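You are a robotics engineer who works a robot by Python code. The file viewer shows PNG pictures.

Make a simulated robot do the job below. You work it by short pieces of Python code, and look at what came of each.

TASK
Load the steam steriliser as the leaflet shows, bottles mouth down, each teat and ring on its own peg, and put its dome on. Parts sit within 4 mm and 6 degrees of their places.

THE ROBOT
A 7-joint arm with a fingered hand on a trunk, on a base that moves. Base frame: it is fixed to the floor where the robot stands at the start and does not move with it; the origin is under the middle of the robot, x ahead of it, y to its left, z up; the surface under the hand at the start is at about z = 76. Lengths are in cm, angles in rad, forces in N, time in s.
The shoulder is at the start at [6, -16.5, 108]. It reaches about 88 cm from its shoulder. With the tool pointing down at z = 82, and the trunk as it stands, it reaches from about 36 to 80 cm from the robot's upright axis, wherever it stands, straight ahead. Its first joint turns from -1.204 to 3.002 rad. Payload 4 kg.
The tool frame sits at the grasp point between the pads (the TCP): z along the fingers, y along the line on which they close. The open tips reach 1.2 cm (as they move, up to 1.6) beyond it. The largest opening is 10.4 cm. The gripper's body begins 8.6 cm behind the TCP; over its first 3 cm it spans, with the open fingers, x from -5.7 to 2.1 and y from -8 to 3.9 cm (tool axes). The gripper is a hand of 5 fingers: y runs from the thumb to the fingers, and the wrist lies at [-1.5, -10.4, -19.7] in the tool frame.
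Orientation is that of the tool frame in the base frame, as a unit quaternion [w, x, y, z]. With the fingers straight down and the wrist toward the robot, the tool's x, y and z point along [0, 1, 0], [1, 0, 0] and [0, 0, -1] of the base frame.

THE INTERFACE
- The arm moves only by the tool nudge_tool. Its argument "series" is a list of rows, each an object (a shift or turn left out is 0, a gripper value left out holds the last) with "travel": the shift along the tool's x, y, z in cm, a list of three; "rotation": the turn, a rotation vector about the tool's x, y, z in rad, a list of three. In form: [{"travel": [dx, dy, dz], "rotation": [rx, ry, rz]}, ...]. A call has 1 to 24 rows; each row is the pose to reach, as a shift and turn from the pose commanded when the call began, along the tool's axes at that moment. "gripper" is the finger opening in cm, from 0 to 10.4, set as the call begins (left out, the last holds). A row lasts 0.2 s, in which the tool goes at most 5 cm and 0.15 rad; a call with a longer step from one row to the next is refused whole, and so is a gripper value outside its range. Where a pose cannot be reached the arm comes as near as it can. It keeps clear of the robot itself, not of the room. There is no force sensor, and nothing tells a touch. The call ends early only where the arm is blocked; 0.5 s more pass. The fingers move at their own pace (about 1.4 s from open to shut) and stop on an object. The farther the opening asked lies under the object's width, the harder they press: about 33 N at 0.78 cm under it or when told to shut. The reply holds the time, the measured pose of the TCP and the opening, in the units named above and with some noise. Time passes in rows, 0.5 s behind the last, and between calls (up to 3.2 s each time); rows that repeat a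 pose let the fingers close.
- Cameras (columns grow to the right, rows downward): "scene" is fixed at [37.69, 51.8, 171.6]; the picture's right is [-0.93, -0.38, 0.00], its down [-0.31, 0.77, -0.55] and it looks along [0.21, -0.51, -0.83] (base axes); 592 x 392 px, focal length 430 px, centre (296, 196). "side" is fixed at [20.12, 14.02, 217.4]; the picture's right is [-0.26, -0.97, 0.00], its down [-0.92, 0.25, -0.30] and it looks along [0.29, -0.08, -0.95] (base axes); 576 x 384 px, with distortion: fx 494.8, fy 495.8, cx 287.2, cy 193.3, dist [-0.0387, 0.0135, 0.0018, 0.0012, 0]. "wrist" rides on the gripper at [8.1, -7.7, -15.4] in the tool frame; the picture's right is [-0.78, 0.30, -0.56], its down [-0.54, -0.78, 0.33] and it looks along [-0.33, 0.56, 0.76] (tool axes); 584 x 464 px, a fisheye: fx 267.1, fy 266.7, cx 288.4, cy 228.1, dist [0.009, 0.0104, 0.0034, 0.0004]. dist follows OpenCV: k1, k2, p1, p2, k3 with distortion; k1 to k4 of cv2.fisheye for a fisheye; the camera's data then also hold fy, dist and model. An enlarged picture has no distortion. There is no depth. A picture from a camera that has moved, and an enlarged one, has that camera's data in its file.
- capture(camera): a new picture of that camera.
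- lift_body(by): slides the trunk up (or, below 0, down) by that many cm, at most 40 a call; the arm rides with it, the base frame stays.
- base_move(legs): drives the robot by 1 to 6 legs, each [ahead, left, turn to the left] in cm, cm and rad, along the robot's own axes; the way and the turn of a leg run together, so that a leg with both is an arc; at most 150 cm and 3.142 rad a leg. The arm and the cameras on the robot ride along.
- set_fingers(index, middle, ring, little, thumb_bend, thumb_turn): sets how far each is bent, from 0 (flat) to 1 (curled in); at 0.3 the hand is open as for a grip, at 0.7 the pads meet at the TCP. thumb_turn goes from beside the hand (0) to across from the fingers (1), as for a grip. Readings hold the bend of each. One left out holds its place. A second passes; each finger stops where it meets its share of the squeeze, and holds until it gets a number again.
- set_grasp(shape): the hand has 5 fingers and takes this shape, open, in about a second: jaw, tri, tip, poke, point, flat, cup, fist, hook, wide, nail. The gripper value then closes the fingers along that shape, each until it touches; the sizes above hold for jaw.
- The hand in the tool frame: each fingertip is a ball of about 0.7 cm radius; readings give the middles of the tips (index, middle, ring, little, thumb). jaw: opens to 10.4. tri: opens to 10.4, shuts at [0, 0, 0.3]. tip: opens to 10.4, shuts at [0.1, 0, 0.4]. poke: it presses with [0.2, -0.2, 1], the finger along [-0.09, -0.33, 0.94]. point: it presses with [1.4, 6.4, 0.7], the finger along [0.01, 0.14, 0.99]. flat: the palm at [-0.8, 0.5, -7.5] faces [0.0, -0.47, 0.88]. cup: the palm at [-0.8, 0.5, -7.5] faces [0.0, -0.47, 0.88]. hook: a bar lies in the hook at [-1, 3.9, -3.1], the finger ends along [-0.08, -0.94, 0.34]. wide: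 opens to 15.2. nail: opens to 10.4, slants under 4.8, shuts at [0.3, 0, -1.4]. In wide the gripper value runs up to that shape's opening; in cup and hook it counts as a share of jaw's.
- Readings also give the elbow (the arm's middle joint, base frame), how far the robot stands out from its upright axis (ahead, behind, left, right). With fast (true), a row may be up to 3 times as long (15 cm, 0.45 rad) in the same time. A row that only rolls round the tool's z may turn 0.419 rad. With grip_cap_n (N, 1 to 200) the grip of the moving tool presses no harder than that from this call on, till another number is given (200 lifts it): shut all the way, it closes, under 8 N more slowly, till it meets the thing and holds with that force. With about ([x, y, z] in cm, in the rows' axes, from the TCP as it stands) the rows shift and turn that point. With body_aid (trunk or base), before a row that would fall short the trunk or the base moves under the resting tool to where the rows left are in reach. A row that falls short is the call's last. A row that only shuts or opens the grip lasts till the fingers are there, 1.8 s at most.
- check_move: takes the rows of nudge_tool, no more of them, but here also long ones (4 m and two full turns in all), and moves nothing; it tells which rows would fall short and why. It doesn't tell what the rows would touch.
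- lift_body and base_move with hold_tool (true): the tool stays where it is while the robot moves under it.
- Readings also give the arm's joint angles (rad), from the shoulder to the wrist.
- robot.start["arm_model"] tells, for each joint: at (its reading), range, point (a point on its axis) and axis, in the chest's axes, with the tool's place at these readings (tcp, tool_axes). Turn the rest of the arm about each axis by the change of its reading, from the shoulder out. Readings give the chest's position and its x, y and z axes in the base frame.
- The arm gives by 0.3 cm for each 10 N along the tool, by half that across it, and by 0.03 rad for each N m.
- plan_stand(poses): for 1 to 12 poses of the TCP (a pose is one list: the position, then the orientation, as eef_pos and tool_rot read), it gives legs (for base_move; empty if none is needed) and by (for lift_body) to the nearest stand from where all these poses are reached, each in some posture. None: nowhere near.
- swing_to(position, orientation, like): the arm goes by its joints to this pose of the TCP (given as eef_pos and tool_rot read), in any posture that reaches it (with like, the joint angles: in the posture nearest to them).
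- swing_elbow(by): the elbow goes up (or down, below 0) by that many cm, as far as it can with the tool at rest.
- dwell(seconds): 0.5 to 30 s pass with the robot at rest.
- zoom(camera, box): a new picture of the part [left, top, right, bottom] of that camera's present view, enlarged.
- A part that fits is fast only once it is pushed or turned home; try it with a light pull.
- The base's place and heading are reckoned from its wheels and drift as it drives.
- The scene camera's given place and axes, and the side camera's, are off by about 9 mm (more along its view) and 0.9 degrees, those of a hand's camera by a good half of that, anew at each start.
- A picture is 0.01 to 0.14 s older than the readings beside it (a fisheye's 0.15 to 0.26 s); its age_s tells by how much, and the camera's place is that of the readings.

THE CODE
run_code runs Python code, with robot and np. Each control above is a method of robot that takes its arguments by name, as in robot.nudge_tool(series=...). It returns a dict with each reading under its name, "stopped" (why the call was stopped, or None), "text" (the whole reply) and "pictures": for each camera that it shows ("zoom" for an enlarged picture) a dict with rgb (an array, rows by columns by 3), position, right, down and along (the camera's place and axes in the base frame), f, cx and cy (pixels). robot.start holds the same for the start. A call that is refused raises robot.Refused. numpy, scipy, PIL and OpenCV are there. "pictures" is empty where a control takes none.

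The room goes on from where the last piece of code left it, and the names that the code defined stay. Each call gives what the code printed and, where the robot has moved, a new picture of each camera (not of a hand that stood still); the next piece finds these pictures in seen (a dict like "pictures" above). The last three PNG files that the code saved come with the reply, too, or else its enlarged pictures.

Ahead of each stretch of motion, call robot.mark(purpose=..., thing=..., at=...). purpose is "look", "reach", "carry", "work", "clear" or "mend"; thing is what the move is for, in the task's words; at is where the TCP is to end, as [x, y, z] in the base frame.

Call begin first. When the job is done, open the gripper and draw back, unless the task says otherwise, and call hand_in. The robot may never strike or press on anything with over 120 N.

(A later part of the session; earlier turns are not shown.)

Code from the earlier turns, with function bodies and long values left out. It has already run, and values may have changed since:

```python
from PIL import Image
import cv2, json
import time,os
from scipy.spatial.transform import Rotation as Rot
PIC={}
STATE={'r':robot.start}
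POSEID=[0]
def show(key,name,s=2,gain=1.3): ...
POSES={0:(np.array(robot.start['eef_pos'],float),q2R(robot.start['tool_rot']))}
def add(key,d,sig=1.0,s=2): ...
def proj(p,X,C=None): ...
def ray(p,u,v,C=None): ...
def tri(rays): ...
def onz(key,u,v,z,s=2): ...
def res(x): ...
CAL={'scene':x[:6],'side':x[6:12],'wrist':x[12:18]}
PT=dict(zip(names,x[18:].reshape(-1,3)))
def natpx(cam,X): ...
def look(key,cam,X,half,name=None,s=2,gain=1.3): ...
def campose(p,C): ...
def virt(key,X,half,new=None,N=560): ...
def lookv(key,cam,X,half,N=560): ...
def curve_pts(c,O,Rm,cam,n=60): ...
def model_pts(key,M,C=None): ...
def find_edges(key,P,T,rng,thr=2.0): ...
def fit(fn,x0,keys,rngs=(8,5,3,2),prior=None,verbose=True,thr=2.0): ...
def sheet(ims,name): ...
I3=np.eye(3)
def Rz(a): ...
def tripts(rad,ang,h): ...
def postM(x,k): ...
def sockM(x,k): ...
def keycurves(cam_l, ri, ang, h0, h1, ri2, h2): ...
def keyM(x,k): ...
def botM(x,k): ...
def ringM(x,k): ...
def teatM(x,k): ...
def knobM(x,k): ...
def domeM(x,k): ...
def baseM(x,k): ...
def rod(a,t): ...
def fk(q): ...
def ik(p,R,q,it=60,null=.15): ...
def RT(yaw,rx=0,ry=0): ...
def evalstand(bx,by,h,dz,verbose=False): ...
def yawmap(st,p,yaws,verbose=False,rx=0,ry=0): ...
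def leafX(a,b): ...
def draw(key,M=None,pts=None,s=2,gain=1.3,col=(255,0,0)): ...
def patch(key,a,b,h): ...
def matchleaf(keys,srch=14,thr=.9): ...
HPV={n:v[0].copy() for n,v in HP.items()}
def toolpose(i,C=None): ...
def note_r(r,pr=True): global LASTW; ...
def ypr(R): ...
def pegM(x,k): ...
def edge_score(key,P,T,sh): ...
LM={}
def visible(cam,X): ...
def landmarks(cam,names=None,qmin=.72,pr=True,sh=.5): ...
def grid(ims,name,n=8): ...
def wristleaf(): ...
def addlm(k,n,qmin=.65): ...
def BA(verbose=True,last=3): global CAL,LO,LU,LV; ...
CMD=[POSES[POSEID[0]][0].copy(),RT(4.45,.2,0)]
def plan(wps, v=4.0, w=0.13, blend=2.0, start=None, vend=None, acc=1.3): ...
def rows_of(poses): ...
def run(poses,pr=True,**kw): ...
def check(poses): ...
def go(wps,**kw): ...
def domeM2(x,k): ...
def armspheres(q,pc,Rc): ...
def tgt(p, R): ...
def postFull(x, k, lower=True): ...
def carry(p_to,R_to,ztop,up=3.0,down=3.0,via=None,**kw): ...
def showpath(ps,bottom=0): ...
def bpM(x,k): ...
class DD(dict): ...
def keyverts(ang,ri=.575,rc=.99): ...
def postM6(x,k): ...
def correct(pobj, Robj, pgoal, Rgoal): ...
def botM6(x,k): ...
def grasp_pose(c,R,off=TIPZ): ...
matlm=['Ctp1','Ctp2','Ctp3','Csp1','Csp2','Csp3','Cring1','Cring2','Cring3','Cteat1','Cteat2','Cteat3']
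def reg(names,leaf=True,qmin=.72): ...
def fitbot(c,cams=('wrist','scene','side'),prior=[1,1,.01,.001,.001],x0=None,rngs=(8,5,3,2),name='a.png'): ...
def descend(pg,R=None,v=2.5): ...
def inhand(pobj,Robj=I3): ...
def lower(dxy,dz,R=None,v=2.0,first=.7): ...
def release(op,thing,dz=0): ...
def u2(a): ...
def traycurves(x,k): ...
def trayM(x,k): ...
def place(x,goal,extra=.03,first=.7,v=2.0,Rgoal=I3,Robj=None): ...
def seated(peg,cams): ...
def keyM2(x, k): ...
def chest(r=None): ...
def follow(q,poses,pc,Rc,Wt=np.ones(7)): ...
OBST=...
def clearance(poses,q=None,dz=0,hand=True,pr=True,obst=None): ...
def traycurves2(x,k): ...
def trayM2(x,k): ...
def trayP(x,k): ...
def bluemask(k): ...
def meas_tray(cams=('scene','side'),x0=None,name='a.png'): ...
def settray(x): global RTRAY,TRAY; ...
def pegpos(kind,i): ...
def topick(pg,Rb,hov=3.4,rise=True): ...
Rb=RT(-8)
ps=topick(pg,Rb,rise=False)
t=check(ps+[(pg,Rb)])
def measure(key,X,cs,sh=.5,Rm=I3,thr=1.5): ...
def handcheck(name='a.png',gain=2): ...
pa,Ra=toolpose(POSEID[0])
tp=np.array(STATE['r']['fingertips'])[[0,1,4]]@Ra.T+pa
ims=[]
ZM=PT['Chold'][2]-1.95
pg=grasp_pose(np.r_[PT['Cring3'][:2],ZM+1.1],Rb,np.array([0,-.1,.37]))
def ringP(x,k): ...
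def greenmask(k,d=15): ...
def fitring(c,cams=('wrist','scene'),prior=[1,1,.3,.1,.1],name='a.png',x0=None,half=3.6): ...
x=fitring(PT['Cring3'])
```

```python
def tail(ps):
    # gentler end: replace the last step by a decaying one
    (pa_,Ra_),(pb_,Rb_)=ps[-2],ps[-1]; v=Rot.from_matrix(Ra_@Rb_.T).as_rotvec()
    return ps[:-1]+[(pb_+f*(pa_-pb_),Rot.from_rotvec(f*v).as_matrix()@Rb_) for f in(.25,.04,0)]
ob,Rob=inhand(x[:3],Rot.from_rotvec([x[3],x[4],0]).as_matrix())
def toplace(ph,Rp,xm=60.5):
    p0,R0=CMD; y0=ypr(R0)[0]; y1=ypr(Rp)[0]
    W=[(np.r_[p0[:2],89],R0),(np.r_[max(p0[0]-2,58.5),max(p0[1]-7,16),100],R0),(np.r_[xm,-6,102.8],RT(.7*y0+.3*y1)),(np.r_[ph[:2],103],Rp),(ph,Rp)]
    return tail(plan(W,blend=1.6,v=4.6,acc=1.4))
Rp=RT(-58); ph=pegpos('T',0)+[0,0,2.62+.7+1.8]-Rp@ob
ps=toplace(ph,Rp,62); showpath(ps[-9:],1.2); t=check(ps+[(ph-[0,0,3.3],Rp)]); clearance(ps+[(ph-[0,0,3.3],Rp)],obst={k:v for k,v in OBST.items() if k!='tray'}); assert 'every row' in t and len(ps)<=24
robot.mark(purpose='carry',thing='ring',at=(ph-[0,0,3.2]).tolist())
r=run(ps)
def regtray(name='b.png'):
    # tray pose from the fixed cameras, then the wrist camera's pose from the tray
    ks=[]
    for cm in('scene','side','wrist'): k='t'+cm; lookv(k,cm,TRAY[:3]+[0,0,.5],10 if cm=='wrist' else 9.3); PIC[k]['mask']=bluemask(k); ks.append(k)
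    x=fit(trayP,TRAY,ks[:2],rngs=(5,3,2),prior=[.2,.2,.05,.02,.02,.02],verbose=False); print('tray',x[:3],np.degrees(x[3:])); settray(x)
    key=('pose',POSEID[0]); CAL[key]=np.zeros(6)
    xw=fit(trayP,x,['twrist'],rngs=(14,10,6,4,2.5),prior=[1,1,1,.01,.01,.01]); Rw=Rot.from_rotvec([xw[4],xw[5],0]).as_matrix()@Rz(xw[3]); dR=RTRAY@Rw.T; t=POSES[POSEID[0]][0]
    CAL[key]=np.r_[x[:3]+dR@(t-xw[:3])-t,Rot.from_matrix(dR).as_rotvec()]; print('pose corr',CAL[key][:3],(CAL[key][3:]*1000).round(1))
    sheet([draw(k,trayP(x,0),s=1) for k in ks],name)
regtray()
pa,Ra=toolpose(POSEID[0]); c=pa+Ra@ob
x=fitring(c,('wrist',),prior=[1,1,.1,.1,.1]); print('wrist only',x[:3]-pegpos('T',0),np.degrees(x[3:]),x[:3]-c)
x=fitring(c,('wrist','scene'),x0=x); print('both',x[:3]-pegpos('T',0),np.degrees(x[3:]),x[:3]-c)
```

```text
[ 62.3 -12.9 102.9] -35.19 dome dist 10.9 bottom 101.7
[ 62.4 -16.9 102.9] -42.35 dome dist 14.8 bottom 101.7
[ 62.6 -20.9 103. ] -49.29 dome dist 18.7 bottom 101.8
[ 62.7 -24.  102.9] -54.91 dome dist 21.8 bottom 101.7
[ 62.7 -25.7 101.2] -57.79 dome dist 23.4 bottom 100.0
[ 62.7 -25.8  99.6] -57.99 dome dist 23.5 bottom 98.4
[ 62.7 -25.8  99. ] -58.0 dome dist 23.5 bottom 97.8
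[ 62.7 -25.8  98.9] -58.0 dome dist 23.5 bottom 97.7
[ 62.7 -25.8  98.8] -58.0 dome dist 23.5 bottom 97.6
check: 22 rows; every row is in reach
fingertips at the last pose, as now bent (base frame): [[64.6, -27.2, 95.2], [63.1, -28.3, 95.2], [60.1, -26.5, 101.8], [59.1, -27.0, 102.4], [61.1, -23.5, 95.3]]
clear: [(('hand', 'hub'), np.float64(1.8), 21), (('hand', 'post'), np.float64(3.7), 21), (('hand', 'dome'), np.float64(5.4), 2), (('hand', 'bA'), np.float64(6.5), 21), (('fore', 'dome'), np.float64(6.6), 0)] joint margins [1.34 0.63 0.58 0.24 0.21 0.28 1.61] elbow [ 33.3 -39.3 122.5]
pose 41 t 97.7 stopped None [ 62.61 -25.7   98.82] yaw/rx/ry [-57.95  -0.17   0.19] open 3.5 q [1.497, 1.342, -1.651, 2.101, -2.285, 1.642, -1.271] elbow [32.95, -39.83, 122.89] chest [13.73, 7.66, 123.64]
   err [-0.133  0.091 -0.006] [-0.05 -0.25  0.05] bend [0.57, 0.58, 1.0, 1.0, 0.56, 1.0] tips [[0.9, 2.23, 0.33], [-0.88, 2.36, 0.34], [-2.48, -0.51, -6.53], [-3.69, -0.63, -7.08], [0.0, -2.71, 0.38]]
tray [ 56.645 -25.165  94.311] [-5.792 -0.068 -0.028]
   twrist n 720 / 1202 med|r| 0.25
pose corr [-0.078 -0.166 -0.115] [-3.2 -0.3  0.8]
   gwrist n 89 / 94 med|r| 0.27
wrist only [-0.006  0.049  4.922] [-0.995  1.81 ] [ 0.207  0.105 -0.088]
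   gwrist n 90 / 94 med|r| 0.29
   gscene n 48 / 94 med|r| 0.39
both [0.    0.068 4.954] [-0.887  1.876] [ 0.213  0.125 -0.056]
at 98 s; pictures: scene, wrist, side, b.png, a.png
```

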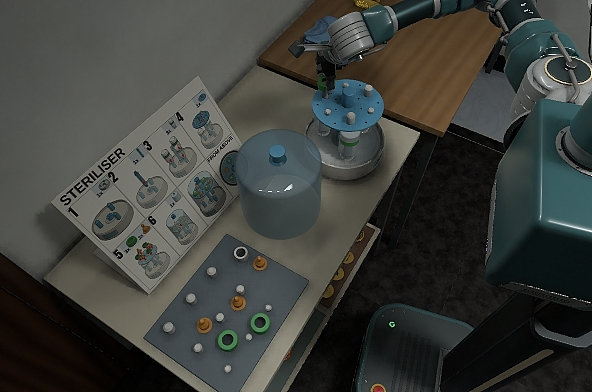

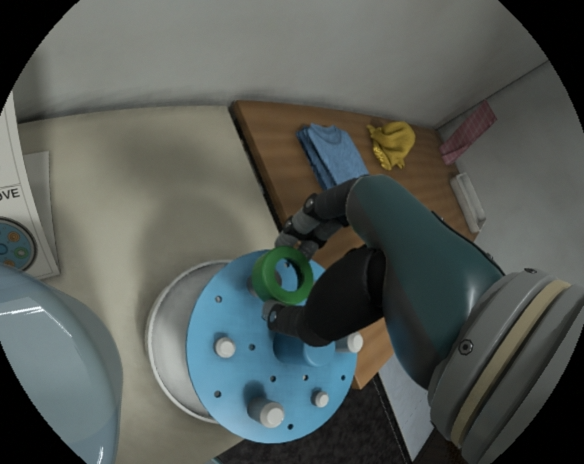

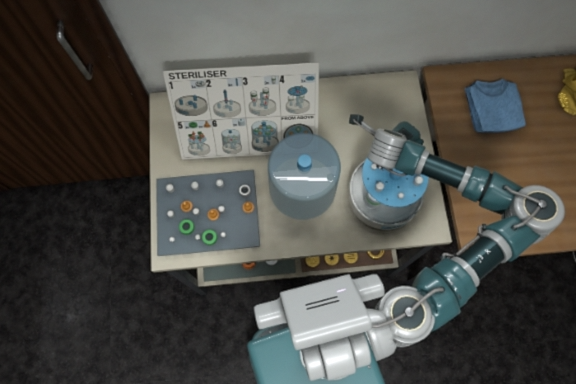

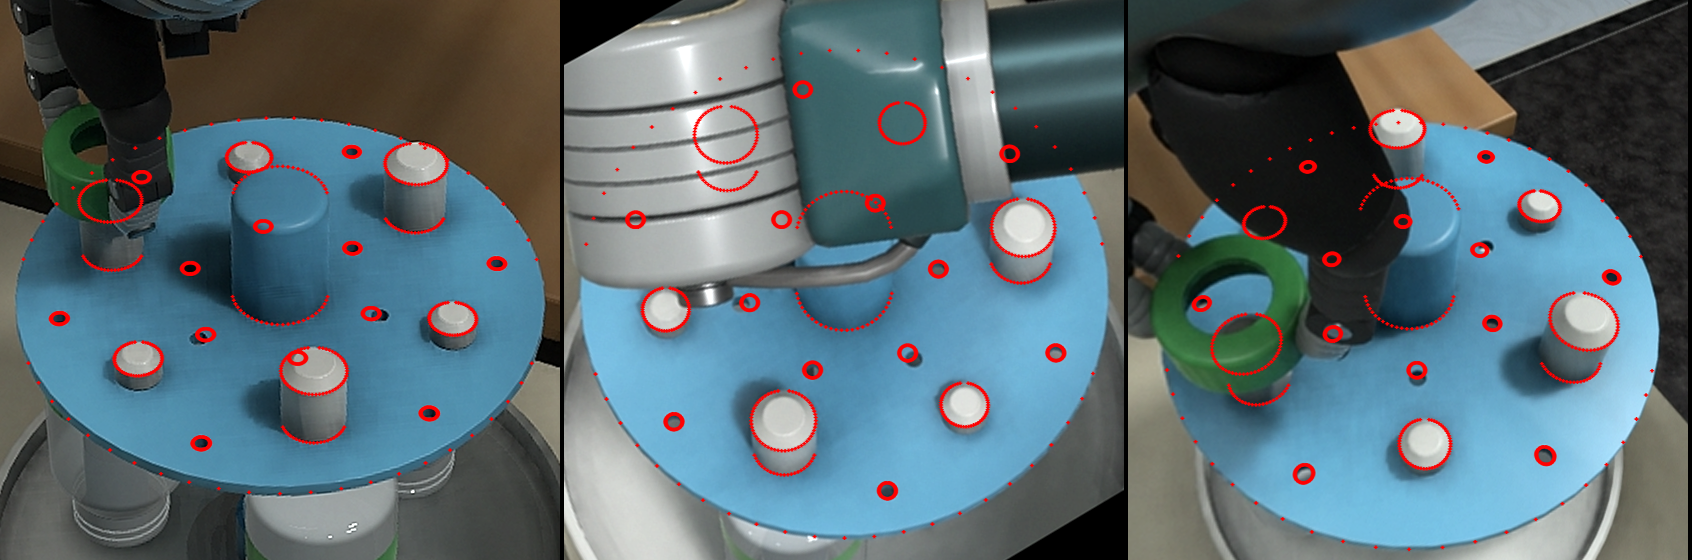

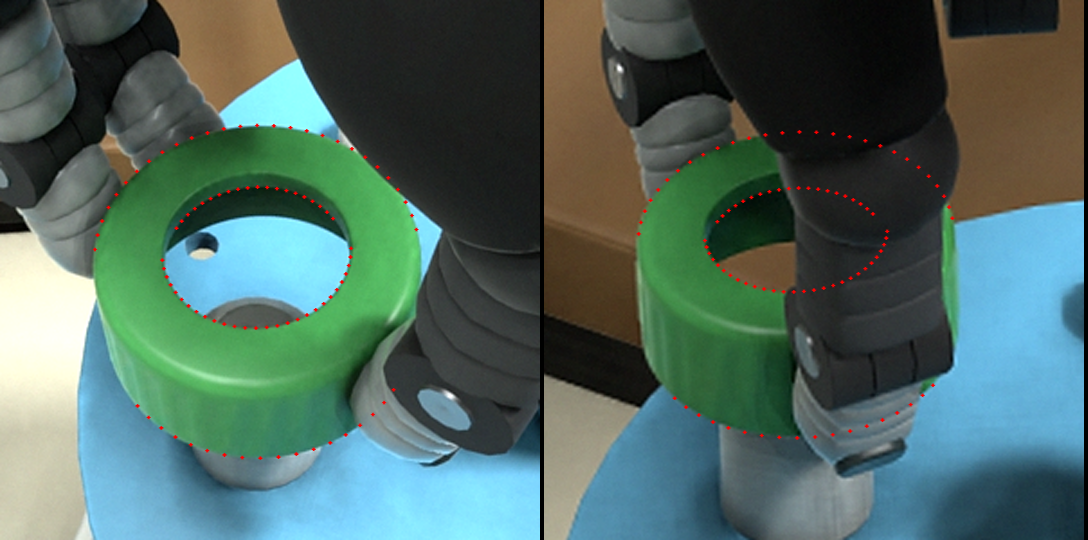

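```python
def placet(x,goal,first=.5,v=1.6):
    Ro=Rot.from_rotvec([x[3],x[4],0]).as_matrix(); pf,Rf=correct(x[:3],Ro,np.array(goal,float),Rot.from_rotvec([TRAY[4],TRAY[5],0]).as_matrix()); h=x[2]-goal[2]
    return run(tail(plan([(pf+[0,0,h-first],Rf),(pf,Rf)],v=v,blend=.2,vend=(.5,1.2),acc=.7))[:-1]+[(pf,Rf)][:0]+[(pf,Rf)][:1])
r=placet(x,pegpos('T',0)+[0,0,1.76+.1])
regtray()
pa,Ra=toolpose(POSEID[0])
x=fitring(pegpos('T',0)+[0,0,1.85],('wrist','scene')); print('both',x[:3]-pegpos('T',0),np.degrees(x[3:]),'tip heights',(np.array(r['fingertips'])[[0,1,4]]@Ra.T+pa)[:,2]-TRAY[2])
```

```text
pose 42 t 99.4 stopped None [ 62.6  -25.7   95.69] yaw/rx/ry [-57.95  -0.46   2.01] open 3.5 q [1.501, 1.344, -1.754, 2.1, -2.349, 1.552, -1.194] elbow [32.98, -39.65, 122.42] chest [13.75, 7.8, 123.38]
   err [-0.162  0.151 -0.038] [-0.14 -0.05  0.04] bend [0.57, 0.58, 1.0, 1.0, 0.56, 1.0] tips [[0.9, 2.23, 0.33], [-0.8, 2.31, 0.28], [-2.48, -0.51, -6.53], [-3.69, -0.63, -7.08], [0.0, -2.71, 0.38]]
tray [ 56.644 -25.163  94.313] [-5.791 -0.072 -0.036]
   twrist n 696 / 1202 med|r| 0.4
pose corr [ 0.003 -0.161 -0.033] [-0.2 -0.7  1.1]
   gwrist n 77 / 94 med|r| 0.31
   gscene n 36 / 94 med|r| 0.26
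both [ 0.072 -0.026  1.842] [-0.204  0.223] tip heights [1.065 1.055 0.94 ]
at 99 s; pictures: scene, wrist, side, b.png, a.png
```

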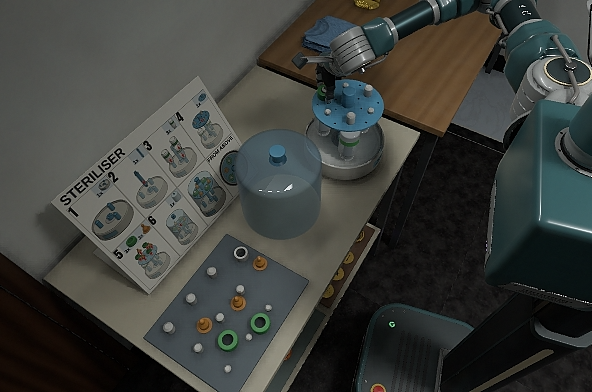

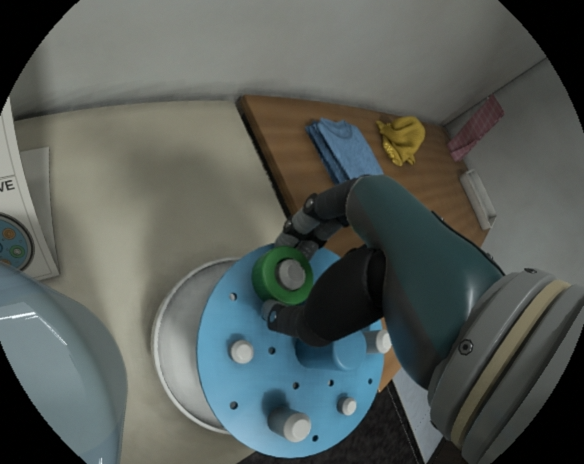

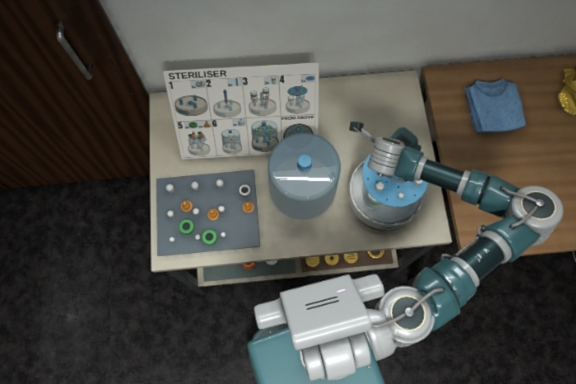

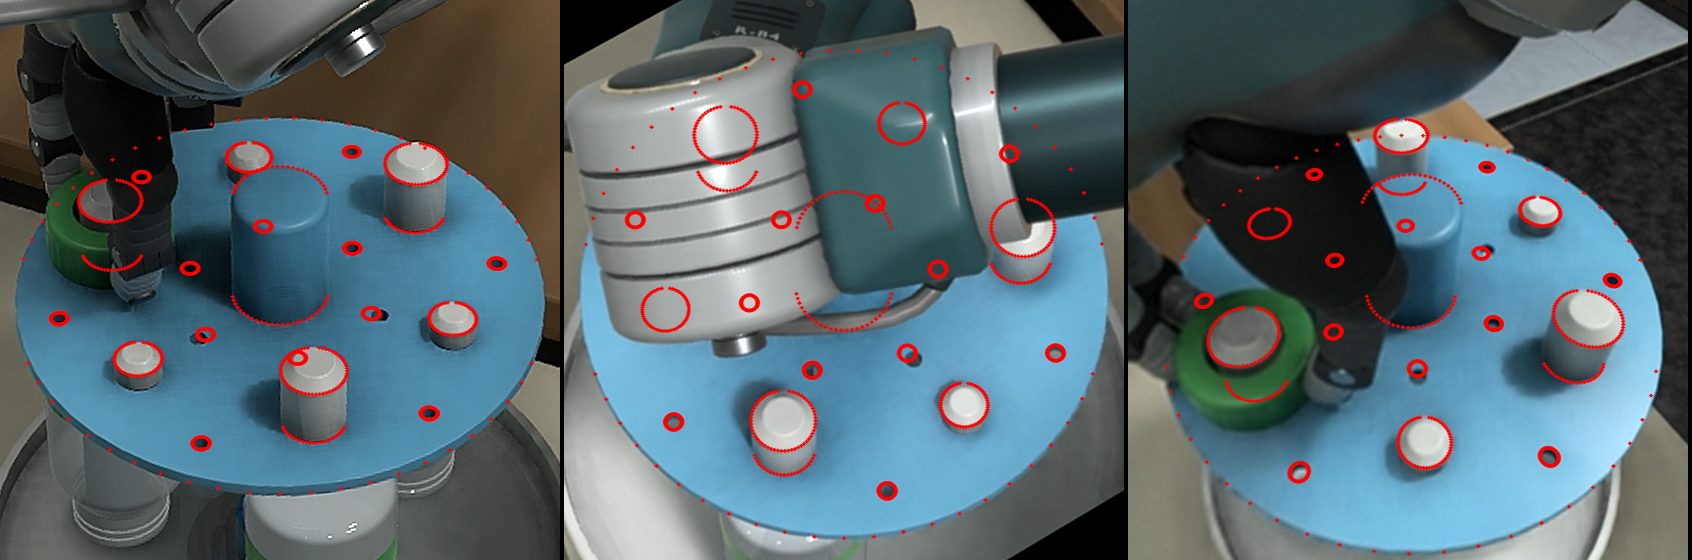

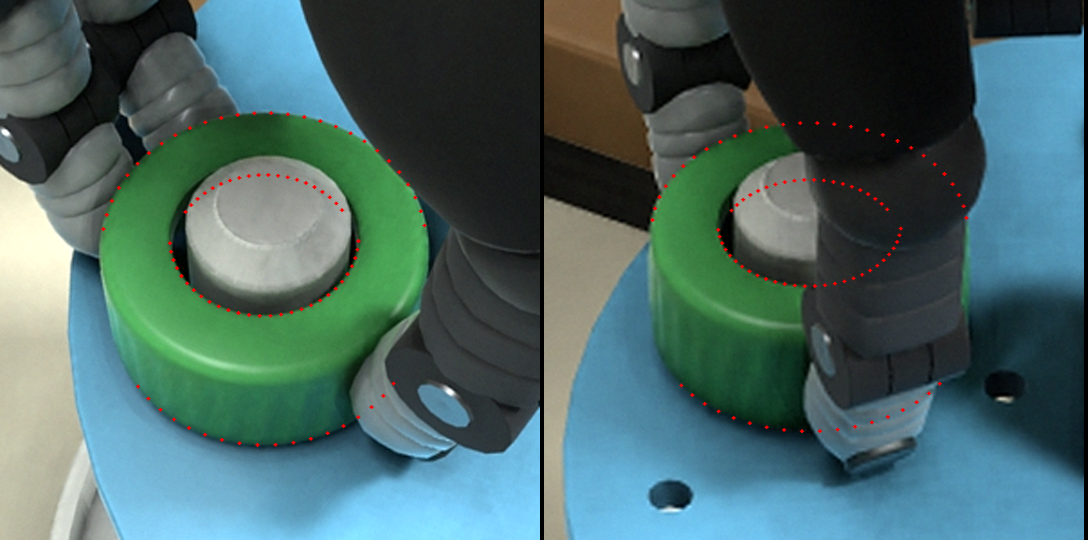

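```python
r=release(5.8,'ring'); assert r['opening']>5.3
def topick(pg,Rb,hov=3.4,rise=True):
    p0,R0=CMD; y0=ypr(R0)[0]; y1=ypr(Rb)[0]; ph=pg+[0,0,hov]
    W=([(np.r_[p0[:2],101.8],R0)] if rise else [])+[(np.r_[60.5,-7,102],RT(.35*y0+.65*y1)),(np.r_[max(pg[0]-1.5,58.5),max(pg[1]-7,16.5),98],Rb),(np.r_[pg[:2],87],Rb),(ph,Rb)]
    return tail(plan(W,blend=1.8,v=4.7,acc=1.5))
def chk(ps,pend,Rend,skip=()):
    t=check(ps+[(pend,Rend)]); clearance(ps+[(pend,Rend)],obst={k:v for k,v in OBST.items() if k not in skip}); assert 'every row' in t and len(ps)<=24, len(ps)
Rb=RT(-5); pg=grasp_pose(np.r_[PT['Cring2'][:2],ZM+1.1],Rb,np.array([0,-.1,.37]))
ps=topick(pg,Rb); chk(ps,pg,Rb)
robot.mark(purpose='reach',thing='ring',at=pg.tolist())
r=run(ps)
reg(matlm,qmin=.8)
x=fitring(PT['Cring2'],('wrist',),prior=[1,1,.01,.001,.001]); print(x[:3]-PT['Cring2']); assert np.linalg.norm(x[:3]-PT['Cring2'])<.25
pg=grasp_pose(np.r_[x[:2],ZM+1.12],Rb,np.array([0,-.1,.37]))
r=descend(pg,v=2.0); r=run([tuple(CMD)],gripper=0,grip_cap_n=10)
LM.pop('Cring2'); matlm.remove('Cring2')
reg(matlm,qmin=.8)
x=fitring(PT['Cring2'],('wrist',),prior=[1,1,.05,.1,.1]); print(x[:3]-PT['Cring2'],np.degrees(x[3:]),inhand(x[:3])[0])
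lookv('q','side',pegpos('T',0)+[0,0,1],4,N=300); Image.fromarray(draw('q',ringP(np.r_[pegpos('T',0)+[0,0,1.76],0,0],0),s=1.2)).save('b.png')
```

```text
released: opening 5.78 t 101.2
check: 22 rows; every row is in reach
fingertips at the last pose, as now bent (base frame): [[60.7, 28.5, 77.7], [60.4, 26.7, 77.7], [56.1, 25.5, 83.7], [55.9, 24.3, 84.4], [53.3, 28.3, 77.8]]
clear: [(('hand', 'hub'), np.float64(2.3), 0), (('hand', 'tray'), np.float64(2.6), 0), (('hand', 'post'), np.float64(4.8), 0), (('hand', 'knob'), np.float64(6.4), 8), (('elbow', 'dome'), np.float64(7.1), 21)] joint margins [1.36 0.35 0.6  0.19 0.28 0.28 1.64] elbow [ 51.4  -2.  109.8]
pose 44 t 106.1 stopped None [57.08 28.05 81.54] yaw/rx/ry [-4.78  0.08  0.08] open 5.79 q [1.206, -0.026, -1.899, 1.597, -2.569, 1.534, -1.138] elbow [52.01, -2.58, 110.74] chest [13.82, 8.13, 123.79]
   err [-0.096  0.158  0.122] [0.08 0.08 0.22] bend [0.47, 0.48, 0.95, 0.96, 0.48, 1.0] tips [[0.9, 3.55, 0.46], [-0.9, 3.41, 0.44], [-2.41, -0.65, -5.51], [-3.74, -0.9, -6.19], [0.03, -3.67, 0.28]]
leaf 50
reg 7 [0.063 0.114 0.073] [ 0.4 -1.  -0.1]
   gwrist n 94 / 94 med|r| 0.33
[ 0.002  0.003 -0.   ]
pose 45 t 107.1 stopped None [57.12 27.61 78.02] yaw/rx/ry [-4.78  0.08  0.08] open 5.79 q [1.155, -0.031, -1.946, 1.531, -2.613, 1.47, -1.121] elbow [51.4, -2.51, 109.52] chest [13.82, 8.12, 123.79]
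   err [-0.078 -0.005  0.177] [0.08 0.08 0.22] bend [0.47, 0.48, 0.95, 0.96, 0.48, 1.0] tips [[0.9, 3.55, 0.46], [-0.9, 3.41, 0.44], [-2.41, -0.65, -5.51], [-3.74, -0.9, -6.19], [0.03, -3.67, 0.28]]
pose 46 t 108.7 stopped None [57.14 27.61 78.06] yaw/rx/ry [-4.78  0.08  0.08] open 3.68 q [1.157, -0.031, -1.946, 1.531, -2.613, 1.471, -1.121] elbow [51.4, -2.51, 109.52] chest [13.81, 8.13, 123.79]
   err [-0.058 -0.005  0.217] [0.08 0.08 0.22] bend [0.56, 0.57, 0.96, 0.97, 0.55, 1.0] tips [[0.9, 2.5, 0.45], [-0.88, 2.47, 0.33], [-2.46, -0.67, -5.63], [-3.65, -0.71, -6.33], [0.05, -2.72, 0.33]]
leaf 50
reg 6 [ 0.033  0.108 -0.154] [0.6 1.3 1.9]
   gwrist n 92 / 94 med|r| 0.21
[-0.054 -0.063 -0.086] [-0.368 -0.136] [ 0.078 -0.18  -0.361]
at 109 s; pictures: scene, wrist, side, a.png, b.png
```

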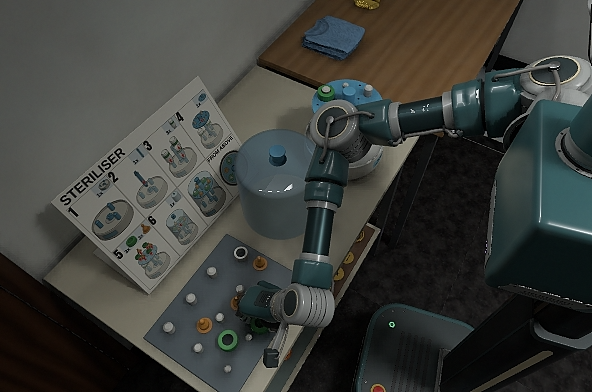

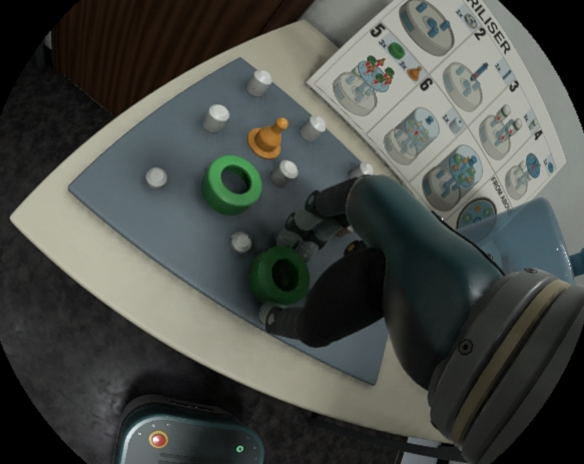

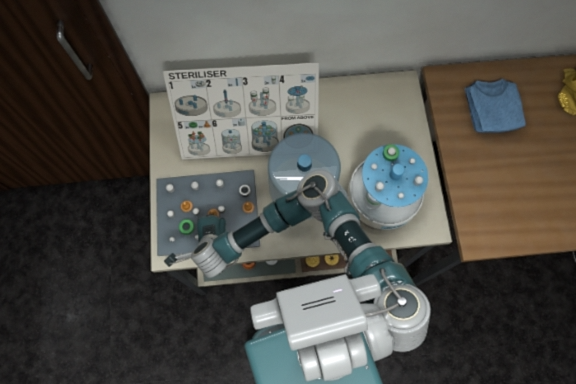

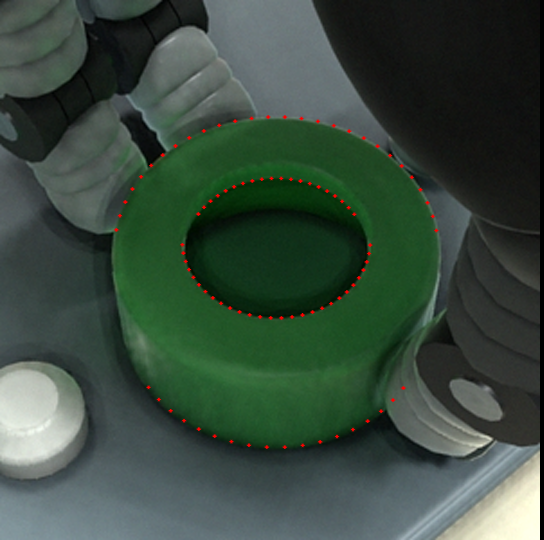

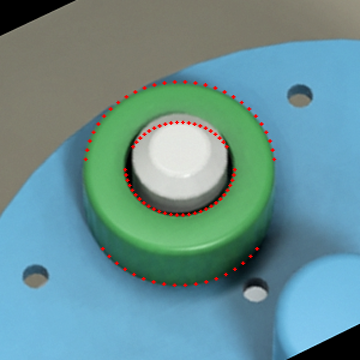

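```python
ob,Rob=inhand(x[:3],Rot.from_rotvec([x[3],x[4],0]).as_matrix())
def ring_to(i,yaw,xm=60.5):
    global x,r
    Rp=RT(yaw); ph=pegpos('T',i)+[0,0,2.62+.8+1.8]-Rp@ob
    ps=toplace(ph,Rp,xm); chk(ps,ph-[0,0,3.3],Rp,skip=('tray',))
    robot.mark(purpose='carry',thing='ring',at=(ph-[0,0,3.3]).tolist())
    r=run(ps); regtray('z.png'); os.remove('z.png')
    pa,Ra=toolpose(POSEID[0]); c=pa+Ra@ob
    x=fitring(c,('wrist',),prior=[1,1,.1,.1,.1]); print('wrist only',x[:3]-pegpos('T',i),np.degrees(x[3:]),x[:3]-c)
    x=fitring(c,('wrist','scene'),x0=x); print('both',x[:3]-pegpos('T',i),np.degrees(x[3:]),x[:3]-c)
ring_to(2,-20)
```

```text
check: 24 rows; every row is in reach
fingertips at the last pose, as now bent (base frame): [[55.8, -30.1, 95.5], [55.1, -31.8, 95.5], [51.6, -32.3, 101.6], [51.1, -33.3, 102.2], [50.6, -29.2, 95.6]]
clear: [(('hand', 'hub'), np.float64(4.0), 23), (('hand', 'post'), np.float64(6.7), 23), (('hand', 'bC'), np.float64(6.8), 23), (('elbow', 'dome'), np.float64(7.3), 0), (('hand', 'knob'), np.float64(7.3), 10)] joint margins [1.38 0.38 0.63 0.1  0.26 0.27 0.84] elbow [ 14.9 -41.2 123.9]
pose 47 t 114.2 stopped None [ 53.09 -30.1   99.18] yaw/rx/ry [-19.95  -0.06  -0.32] open 3.42 q [1.503, 1.899, -1.689, 2.33, -2.248, 1.045, -2.084] elbow [14.09, -41.17, 124.07] chest [13.56, 7.69, 123.64]
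   err [-0.184  0.069  0.004] [-0.32  0.06  0.05] bend [0.56, 0.58, 1.0, 1.0, 0.56, 1.0] tips [[0.9, 2.5, 0.45], [-0.94, 2.36, 0.46], [-2.51, -0.49, -6.57], [-3.76, -0.55, -7.17], [0.01, -2.67, 0.32]]
tray [ 56.647 -25.161  94.318] [-5.762 -0.022  0.01 ]
   twrist n 879 / 1202 med|r| 0.28
pose corr [-0.028 -0.019 -0.147] [-2.1 -2.5  0.5]
   gwrist n 91 / 94 med|r| 0.24
wrist only [0.141 0.072 5.083] [-1.071  0.757] [0.358 0.019 0.01 ]
   gwrist n 91 / 94 med|r| 0.24
   gscene n 94 / 94 med|r| 0.3
both [0.133 0.089 5.116] [-0.904  0.685] [0.35  0.036 0.043]
at 114 s; pictures: scene, wrist, side, a.png
```

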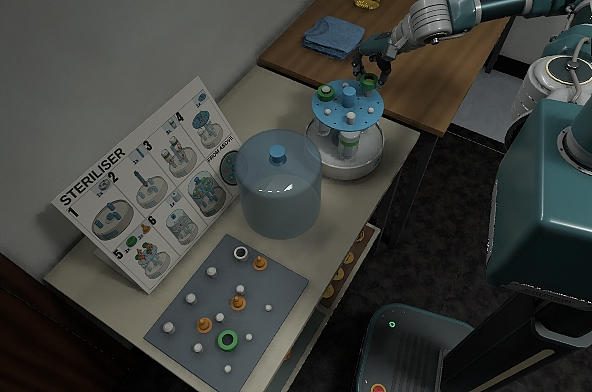

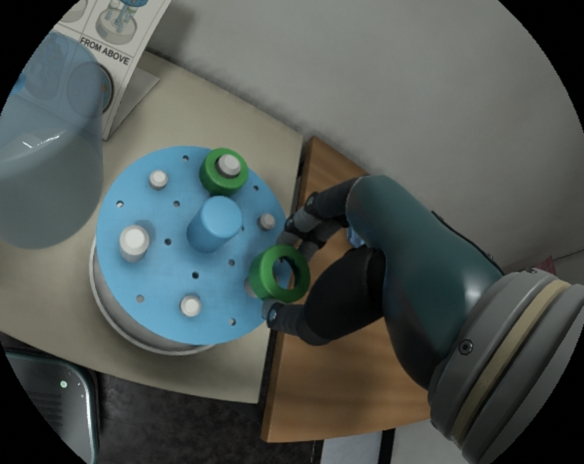

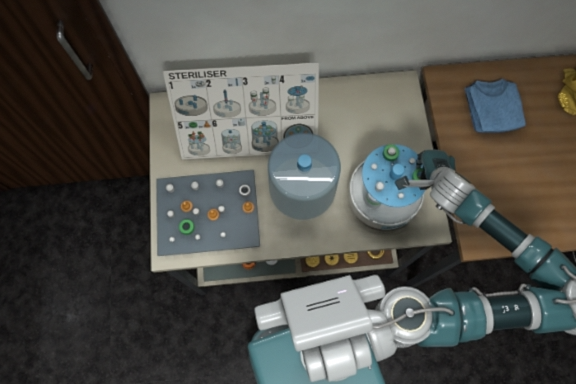

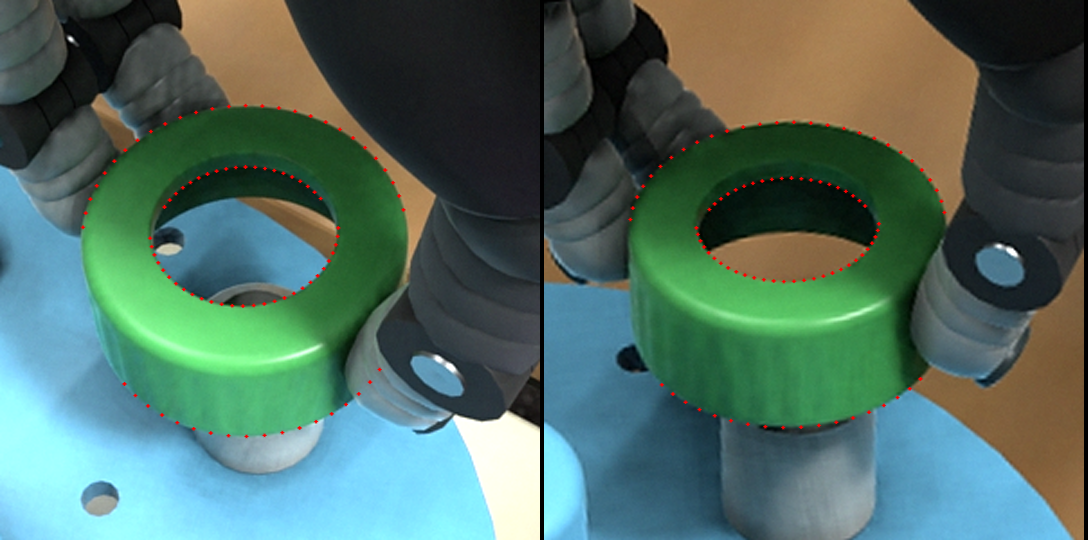

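```python
def ring_down(i):
    global x,r
    r=placet(x,pegpos('T',i)+[0,0,1.76+.08])
    regtray('z.png'); os.remove('z.png'); pa,Ra=toolpose(POSEID[0])
    x=fitring(pegpos('T',i)+[0,0,1.85],('wrist','scene')); print('both',x[:3]-pegpos('T',i),np.degrees(x[3:]),'tip heights',(np.array(r['fingertips'])[[0,1,4]]@Ra.T+pa)[:,2]-TRAY[2])
ring_down(2)
```

```text
pose 48 t 115.7 stopped None [ 52.96 -30.14  96.06] yaw/rx/ry [-19.95  -0.38   1.14] open 3.42 q [1.461, 1.894, -1.782, 2.306, -2.358, 0.932, -2.007] elbow [14.67, -41.25, 123.89] chest [13.55, 7.69, 123.64]
   err [-0.186  0.112  0.166] [ 0.06 -0.07  0.05] bend [0.56, 0.58, 1.0, 1.0, 0.56, 1.0] tips [[0.9, 2.5, 0.45], [-0.94, 2.36, 0.46], [-2.51, -0.49, -6.57], [-3.76, -0.55, -7.17], [0.01, -2.67, 0.32]]
tray [ 56.647 -25.16   94.319] [-5.765 -0.02   0.014]
   twrist n 810 / 1202 med|r| 0.48
pose corr [ 0.04   0.013 -0.062] [ 1.1 -2.8  0.9]
   gwrist n 73 / 94 med|r| 0.37
   gscene n 66 / 94 med|r| 0.45
both [-0.001 -0.061  1.863] [ 0.254 -0.572] tip heights [1.27  1.218 1.335]
at 116 s; pictures: scene, wrist, side, a.png
```

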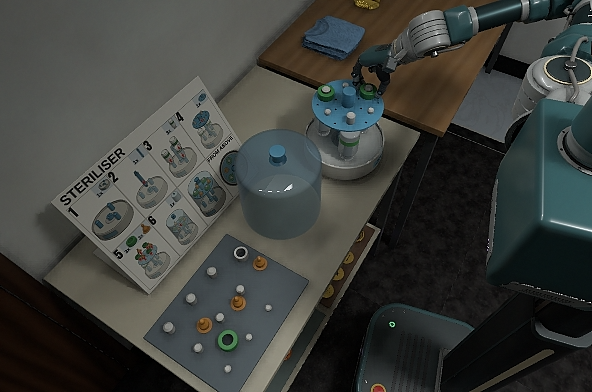

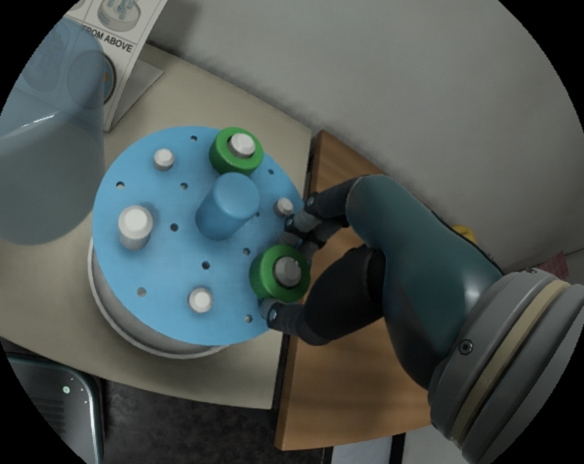

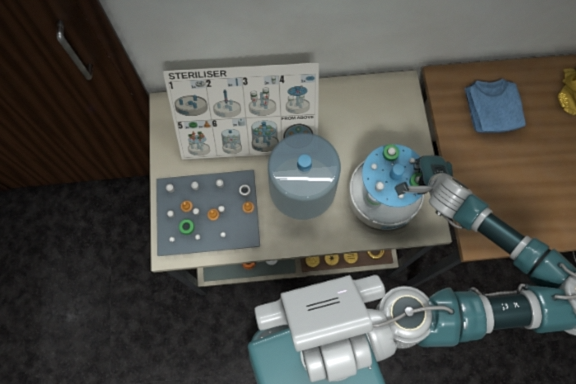

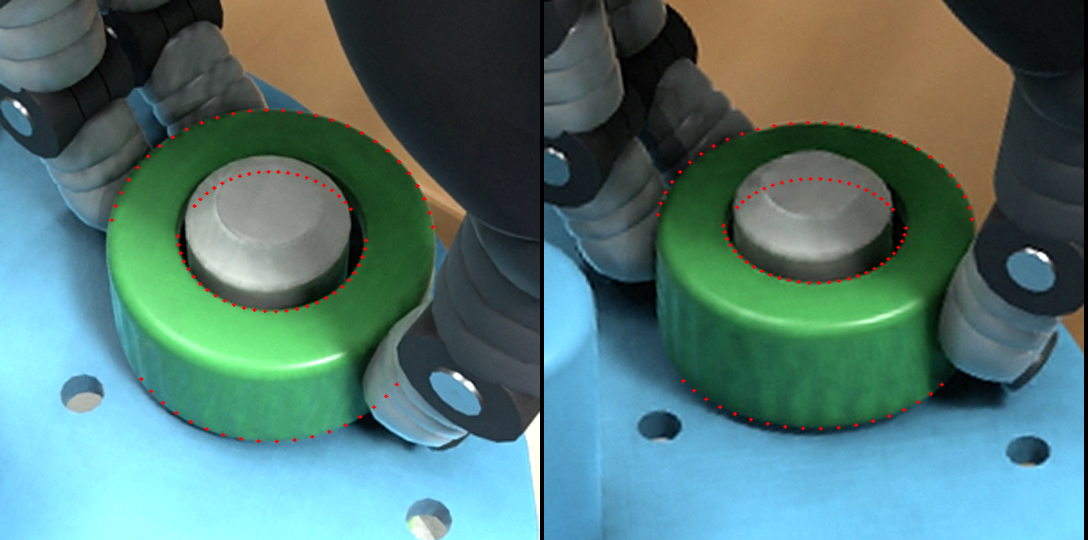

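```python
r=release(5.4,'ring'); assert r['opening']>5.0
def topick(pg,Rb,hov=3.4):
    p0,R0=CMD; y0=ypr(R0)[0]; y1=ypr(Rb)[0]; ph=pg+[0,0,hov]
    W=[(np.r_[p0[:2],102.3],R0),(np.r_[60,-7,102],RT(.35*y0+.65*y1)),(np.r_[max(pg[0]-1.5,58.5),max(pg[1]-12,16.5),97],Rb),(np.r_[pg[:2],86.5],Rb),(ph,Rb)]
    return tail(plan(W,blend=1.8,v=4.85,acc=1.6))
Rb=RT(7); pg=grasp_pose(np.r_[PT['Cring1'][:2],ZM+1.1],Rb,np.array([0,-.1,.37]))
ps=topick(pg,Rb); showpath(ps[:6]+ps[-9:],1.2); chk(ps,pg,Rb)
robot.mark(purpose='reach',thing='ring',at=pg.tolist())
r=run(ps)
reg(matlm,qmin=.8)
x=fitring(PT['Cring1'],('wrist',),prior=[1,1,.01,.001,.001]); print(x[:3]-PT['Cring1']); assert np.linalg.norm(x[:3]-PT['Cring1'])<.25
pg=grasp_pose(np.r_[x[:2],ZM+1.12],Rb,np.array([0,-.05,.37]))
r=descend(pg,v=2.0); r=run([tuple(CMD)],gripper=0,grip_cap_n=10)
LM.pop('Cring1'); matlm.remove('Cring1')
reg(matlm,qmin=.8)
x=fitring(PT['Cring1'],('wrist',),prior=[1,1,.05,.1,.1]); print(x[:3]-PT['Cring1'],np.degrees(x[3:]),inhand(x[:3])[0])
lookv('q','side',pegpos('T',2)+[0,0,1],4,N=300); Image.fromarray(draw('q',ringP(np.r_[pegpos('T',2)+[0,0,1.76],0,0],0),s=1.2)).save('b.png')
```

```text
released: opening 5.41 t 117.4
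[ 53.1 -30.3  97.2] -20.0 dome dist 30.4 bottom 96.0
[ 53.2 -30.2 100. ] -19.93 dome dist 30.3 bottom 98.8
[ 54.  -27.3 102.2] -17.77 dome dist 27.4 bottom 101.0
[ 55.3 -22.8 102.2] -14.36 dome dist 22.7 bottom 101.0
[ 56.7 -18.3 102.1] -10.95 dome dist 18.1 bottom 100.9
[ 58.  -13.7 102.1] -7.54 dome dist 13.5 bottom 100.9
[60.6 22.9 95.8] 6.94 dome dist 25.8 bottom 94.6
[61.  26.5 92.8] 7.0 dome dist 29.3 bottom 91.6
[61.5 30.  89.7] 7.0 dome dist 32.7 bottom 88.5
[61.8 32.8 86.9] 7.0 dome dist 35.4 bottom 85.7
[61.9 33.7 84.1] 7.0 dome dist 36.3 bottom 82.9
[61.9 33.7 82.3] 7.0 dome dist 36.3 bottom 81.1
[61.9 33.7 81.6] 7.0 dome dist 36.3 bottom 80.4
[61.9 33.7 81.5] 7.0 dome dist 36.3 bottom 80.3
[61.9 33.7 81.4] 7.0 dome dist 36.3 bottom 80.2
check: 23 rows; every row is in reach
fingertips at the last pose, as now bent (base frame): [[65.0, 35.1, 77.7], [65.3, 33.3, 77.7], [61.4, 31.2, 83.7], [61.4, 30.0, 84.4], [58.3, 33.4, 77.8]]
clear: [(('hand', 'tray'), np.float64(2.8), 0), (('hand', 'hub'), np.float64(5.2), 0), (('hand', 'knob'), np.float64(5.9), 8), (('elbow', 'dome'), np.float64(7.0), 22), (('hand', 'dome'), np.float64(7.2), 10)] joint margins [1.44 0.26 0.71 0.1  0.24 0.44 0.89] elbow [ 49.8   0.9 108.8]
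pose 50 t 122.8 stopped None [61.78 33.71 81.57] yaw/rx/ry [ 7.13 -0.01  0.16] open 5.46 q [1.112, -0.096, -1.73, 1.339, -2.662, 1.349, -1.527] elbow [50.36, -0.39, 108.35] chest [13.87, 8.17, 123.78]
   err [-0.135 -0.035  0.152] [0.16 0.01 0.13] bend [0.49, 0.49, 0.95, 0.96, 0.49, 1.0] tips [[0.92, 3.39, 0.4], [-0.86, 3.42, 0.49], [-2.54, -0.73, -5.49], [-3.68, -0.77, -6.17], [0.03, -3.53, 0.31]]
leaf 32
reg 5 [-0.115  0.086 -0.128] [-0.2  2.2  1.1]
   gwrist n 93 / 94 med|r| 0.42
[ 0.005 -0.    -0.002]
pose 51 t 124.0 stopped None [61.99 33.64 78.1 ] yaw/rx/ry [7.13 0.08 0.09] open 5.46 q [1.038, -0.11, -1.728, 1.255, -2.726, 1.292, -1.545] elbow [48.79, 0.3, 106.17] chest [13.82, 8.09, 123.66]
   err [-0.148 -0.033  0.086] [0.08 0.09 0.13] bend [0.49, 0.49, 0.95, 0.96, 0.49, 1.0] tips [[0.92, 3.39, 0.4], [-0.86, 3.42, 0.49], [-2.54, -0.73, -5.49], [-3.68, -0.77, -6.17], [0.03, -3.53, 0.31]]
pose 52 t 125.3 stopped None [62.  33.6 78.1] yaw/rx/ry [7.13 0.08 0.09] open 3.54 q [1.038, -0.11, -1.728, 1.257, -2.726, 1.292, -1.545] elbow [48.79, 0.3, 106.17] chest [13.83, 8.08, 123.66]
   err [-0.138 -0.073  0.086] [0.08 0.09 0.13] bend [0.57, 0.57, 0.97, 0.98, 0.56, 1.0] tips [[0.98, 2.36, 0.42], [-0.89, 2.45, 0.45], [-2.45, -0.72, -5.81], [-3.63, -0.79, -6.56], [0.05, -2.64, 0.28]]
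leaf 36
reg 3 [-0.07   0.086  0.065] [-0.2 -1.4 -1. ]
   gwrist n 91 / 94 med|r| 0.47
[ 0.015 -0.002 -0.007] [0.393 0.338] [ 0.031 -0.068 -0.186]
at 125 s; pictures: scene, wrist, side, a.png, b.png
```

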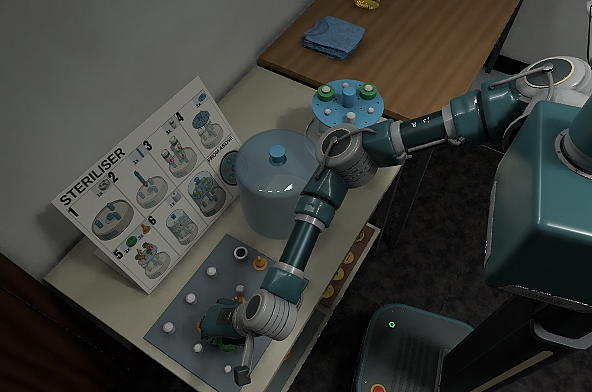

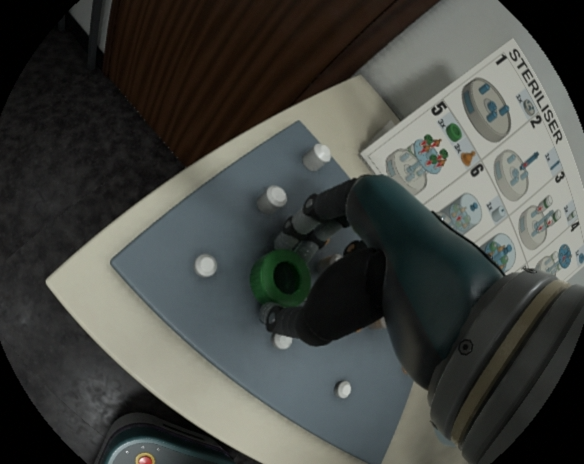

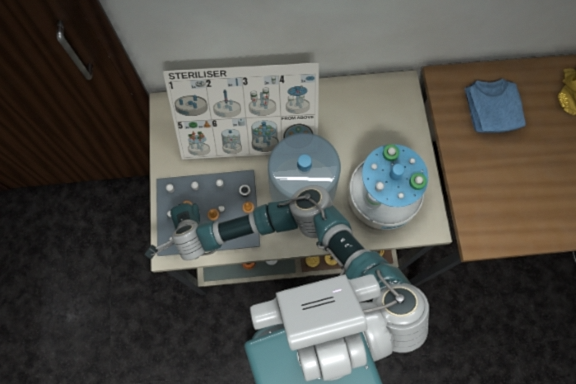

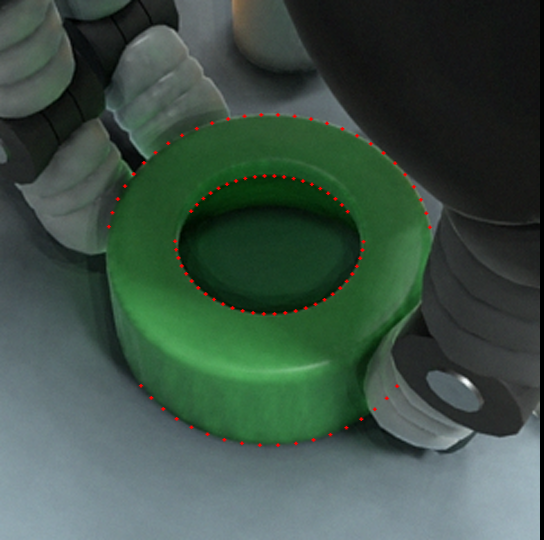

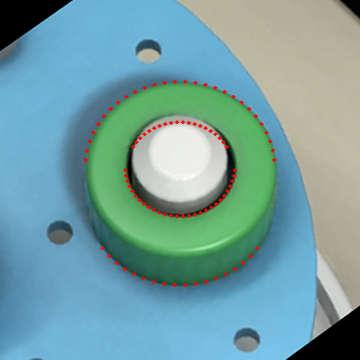

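```python
ob,Rob=inhand(x[:3],Rot.from_rotvec([x[3],x[4],0]).as_matrix())
def toplace(ph,Rp,xm=60.5):
    p0,R0=CMD; y0=ypr(R0)[0]; y1=ypr(Rp)[0]
    W=[(np.r_[p0[:2],86.5],R0),(np.r_[max(p0[0]-2,58.5),max(p0[1]-12,16.5),99],R0),(np.r_[xm,-5,102.6],RT(.7*y0+.3*y1)),(np.r_[ph[:2],ph[2]+3.6],Rp),(ph,Rp)]
    return tail(plan(W,blend=1.6,v=4.7,acc=1.4))
ring_to(1,12,59.5)
```

```text
check: 22 rows; every row is in reach
fingertips at the last pose, as now bent (base frame): [[56.2, -18.3, 95.7], [56.6, -20.0, 95.7], [53.9, -22.3, 101.9], [54.0, -23.4, 102.6], [51.5, -20.2, 95.8]]
clear: [(('hand', 'hub'), np.float64(1.1), 21), (('hand', 'post'), np.float64(3.6), 21), (('elbow', 'dome'), np.float64(5.8), 0), (('fore', 'dome'), np.float64(6.8), 0), (('hand', 'bB'), np.float64(7.0), 21)] joint margins [1.64 0.3  0.85 0.1  0.15 0.32 0.49] elbow [ 19.9 -41.7 125.3]
pose 53 t 130.5 stopped None [ 54.09 -19.64  99.43] yaw/rx/ry [11.61 -0.19  0.31] open 3.49 q [1.246, 1.77, -1.466, 2.388, -2.087, 0.836, -2.447] elbow [18.69, -41.44, 125.38] chest [13.58, 7.72, 123.83]
   err [-0.164  0.059  0.078] [ 0.34 -0.13 -0.39] bend [0.58, 0.58, 1.0, 1.0, 0.55, 1.0] tips [[0.95, 2.19, 0.4], [-0.93, 2.34, 0.41], [-2.49, -0.39, -6.57], [-3.7, -0.6, -6.95], [0.11, -2.71, 0.34]]
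tray [ 56.647 -25.151  94.328] [-5.798  0.029  0.032]
   twrist n 373 / 1202 med|r| 0.22
pose corr [ 0.05  -0.039 -0.25 ] [0.2 0.3 2. ]
   gwrist n 92 / 94 med|r| 0.26
wrist only [-0.115 -0.113  5.208] [0.338 0.427] [ 0.003 -0.123  0.174]
   gwrist n 92 / 94 med|r| 0.36
   gscene n 92 / 94 med|r| 0.54
both [-0.143 -0.1    5.241] [0.464 0.464] [-0.025 -0.11   0.207]
at 131 s; pictures: scene, wrist, side, a.png
```

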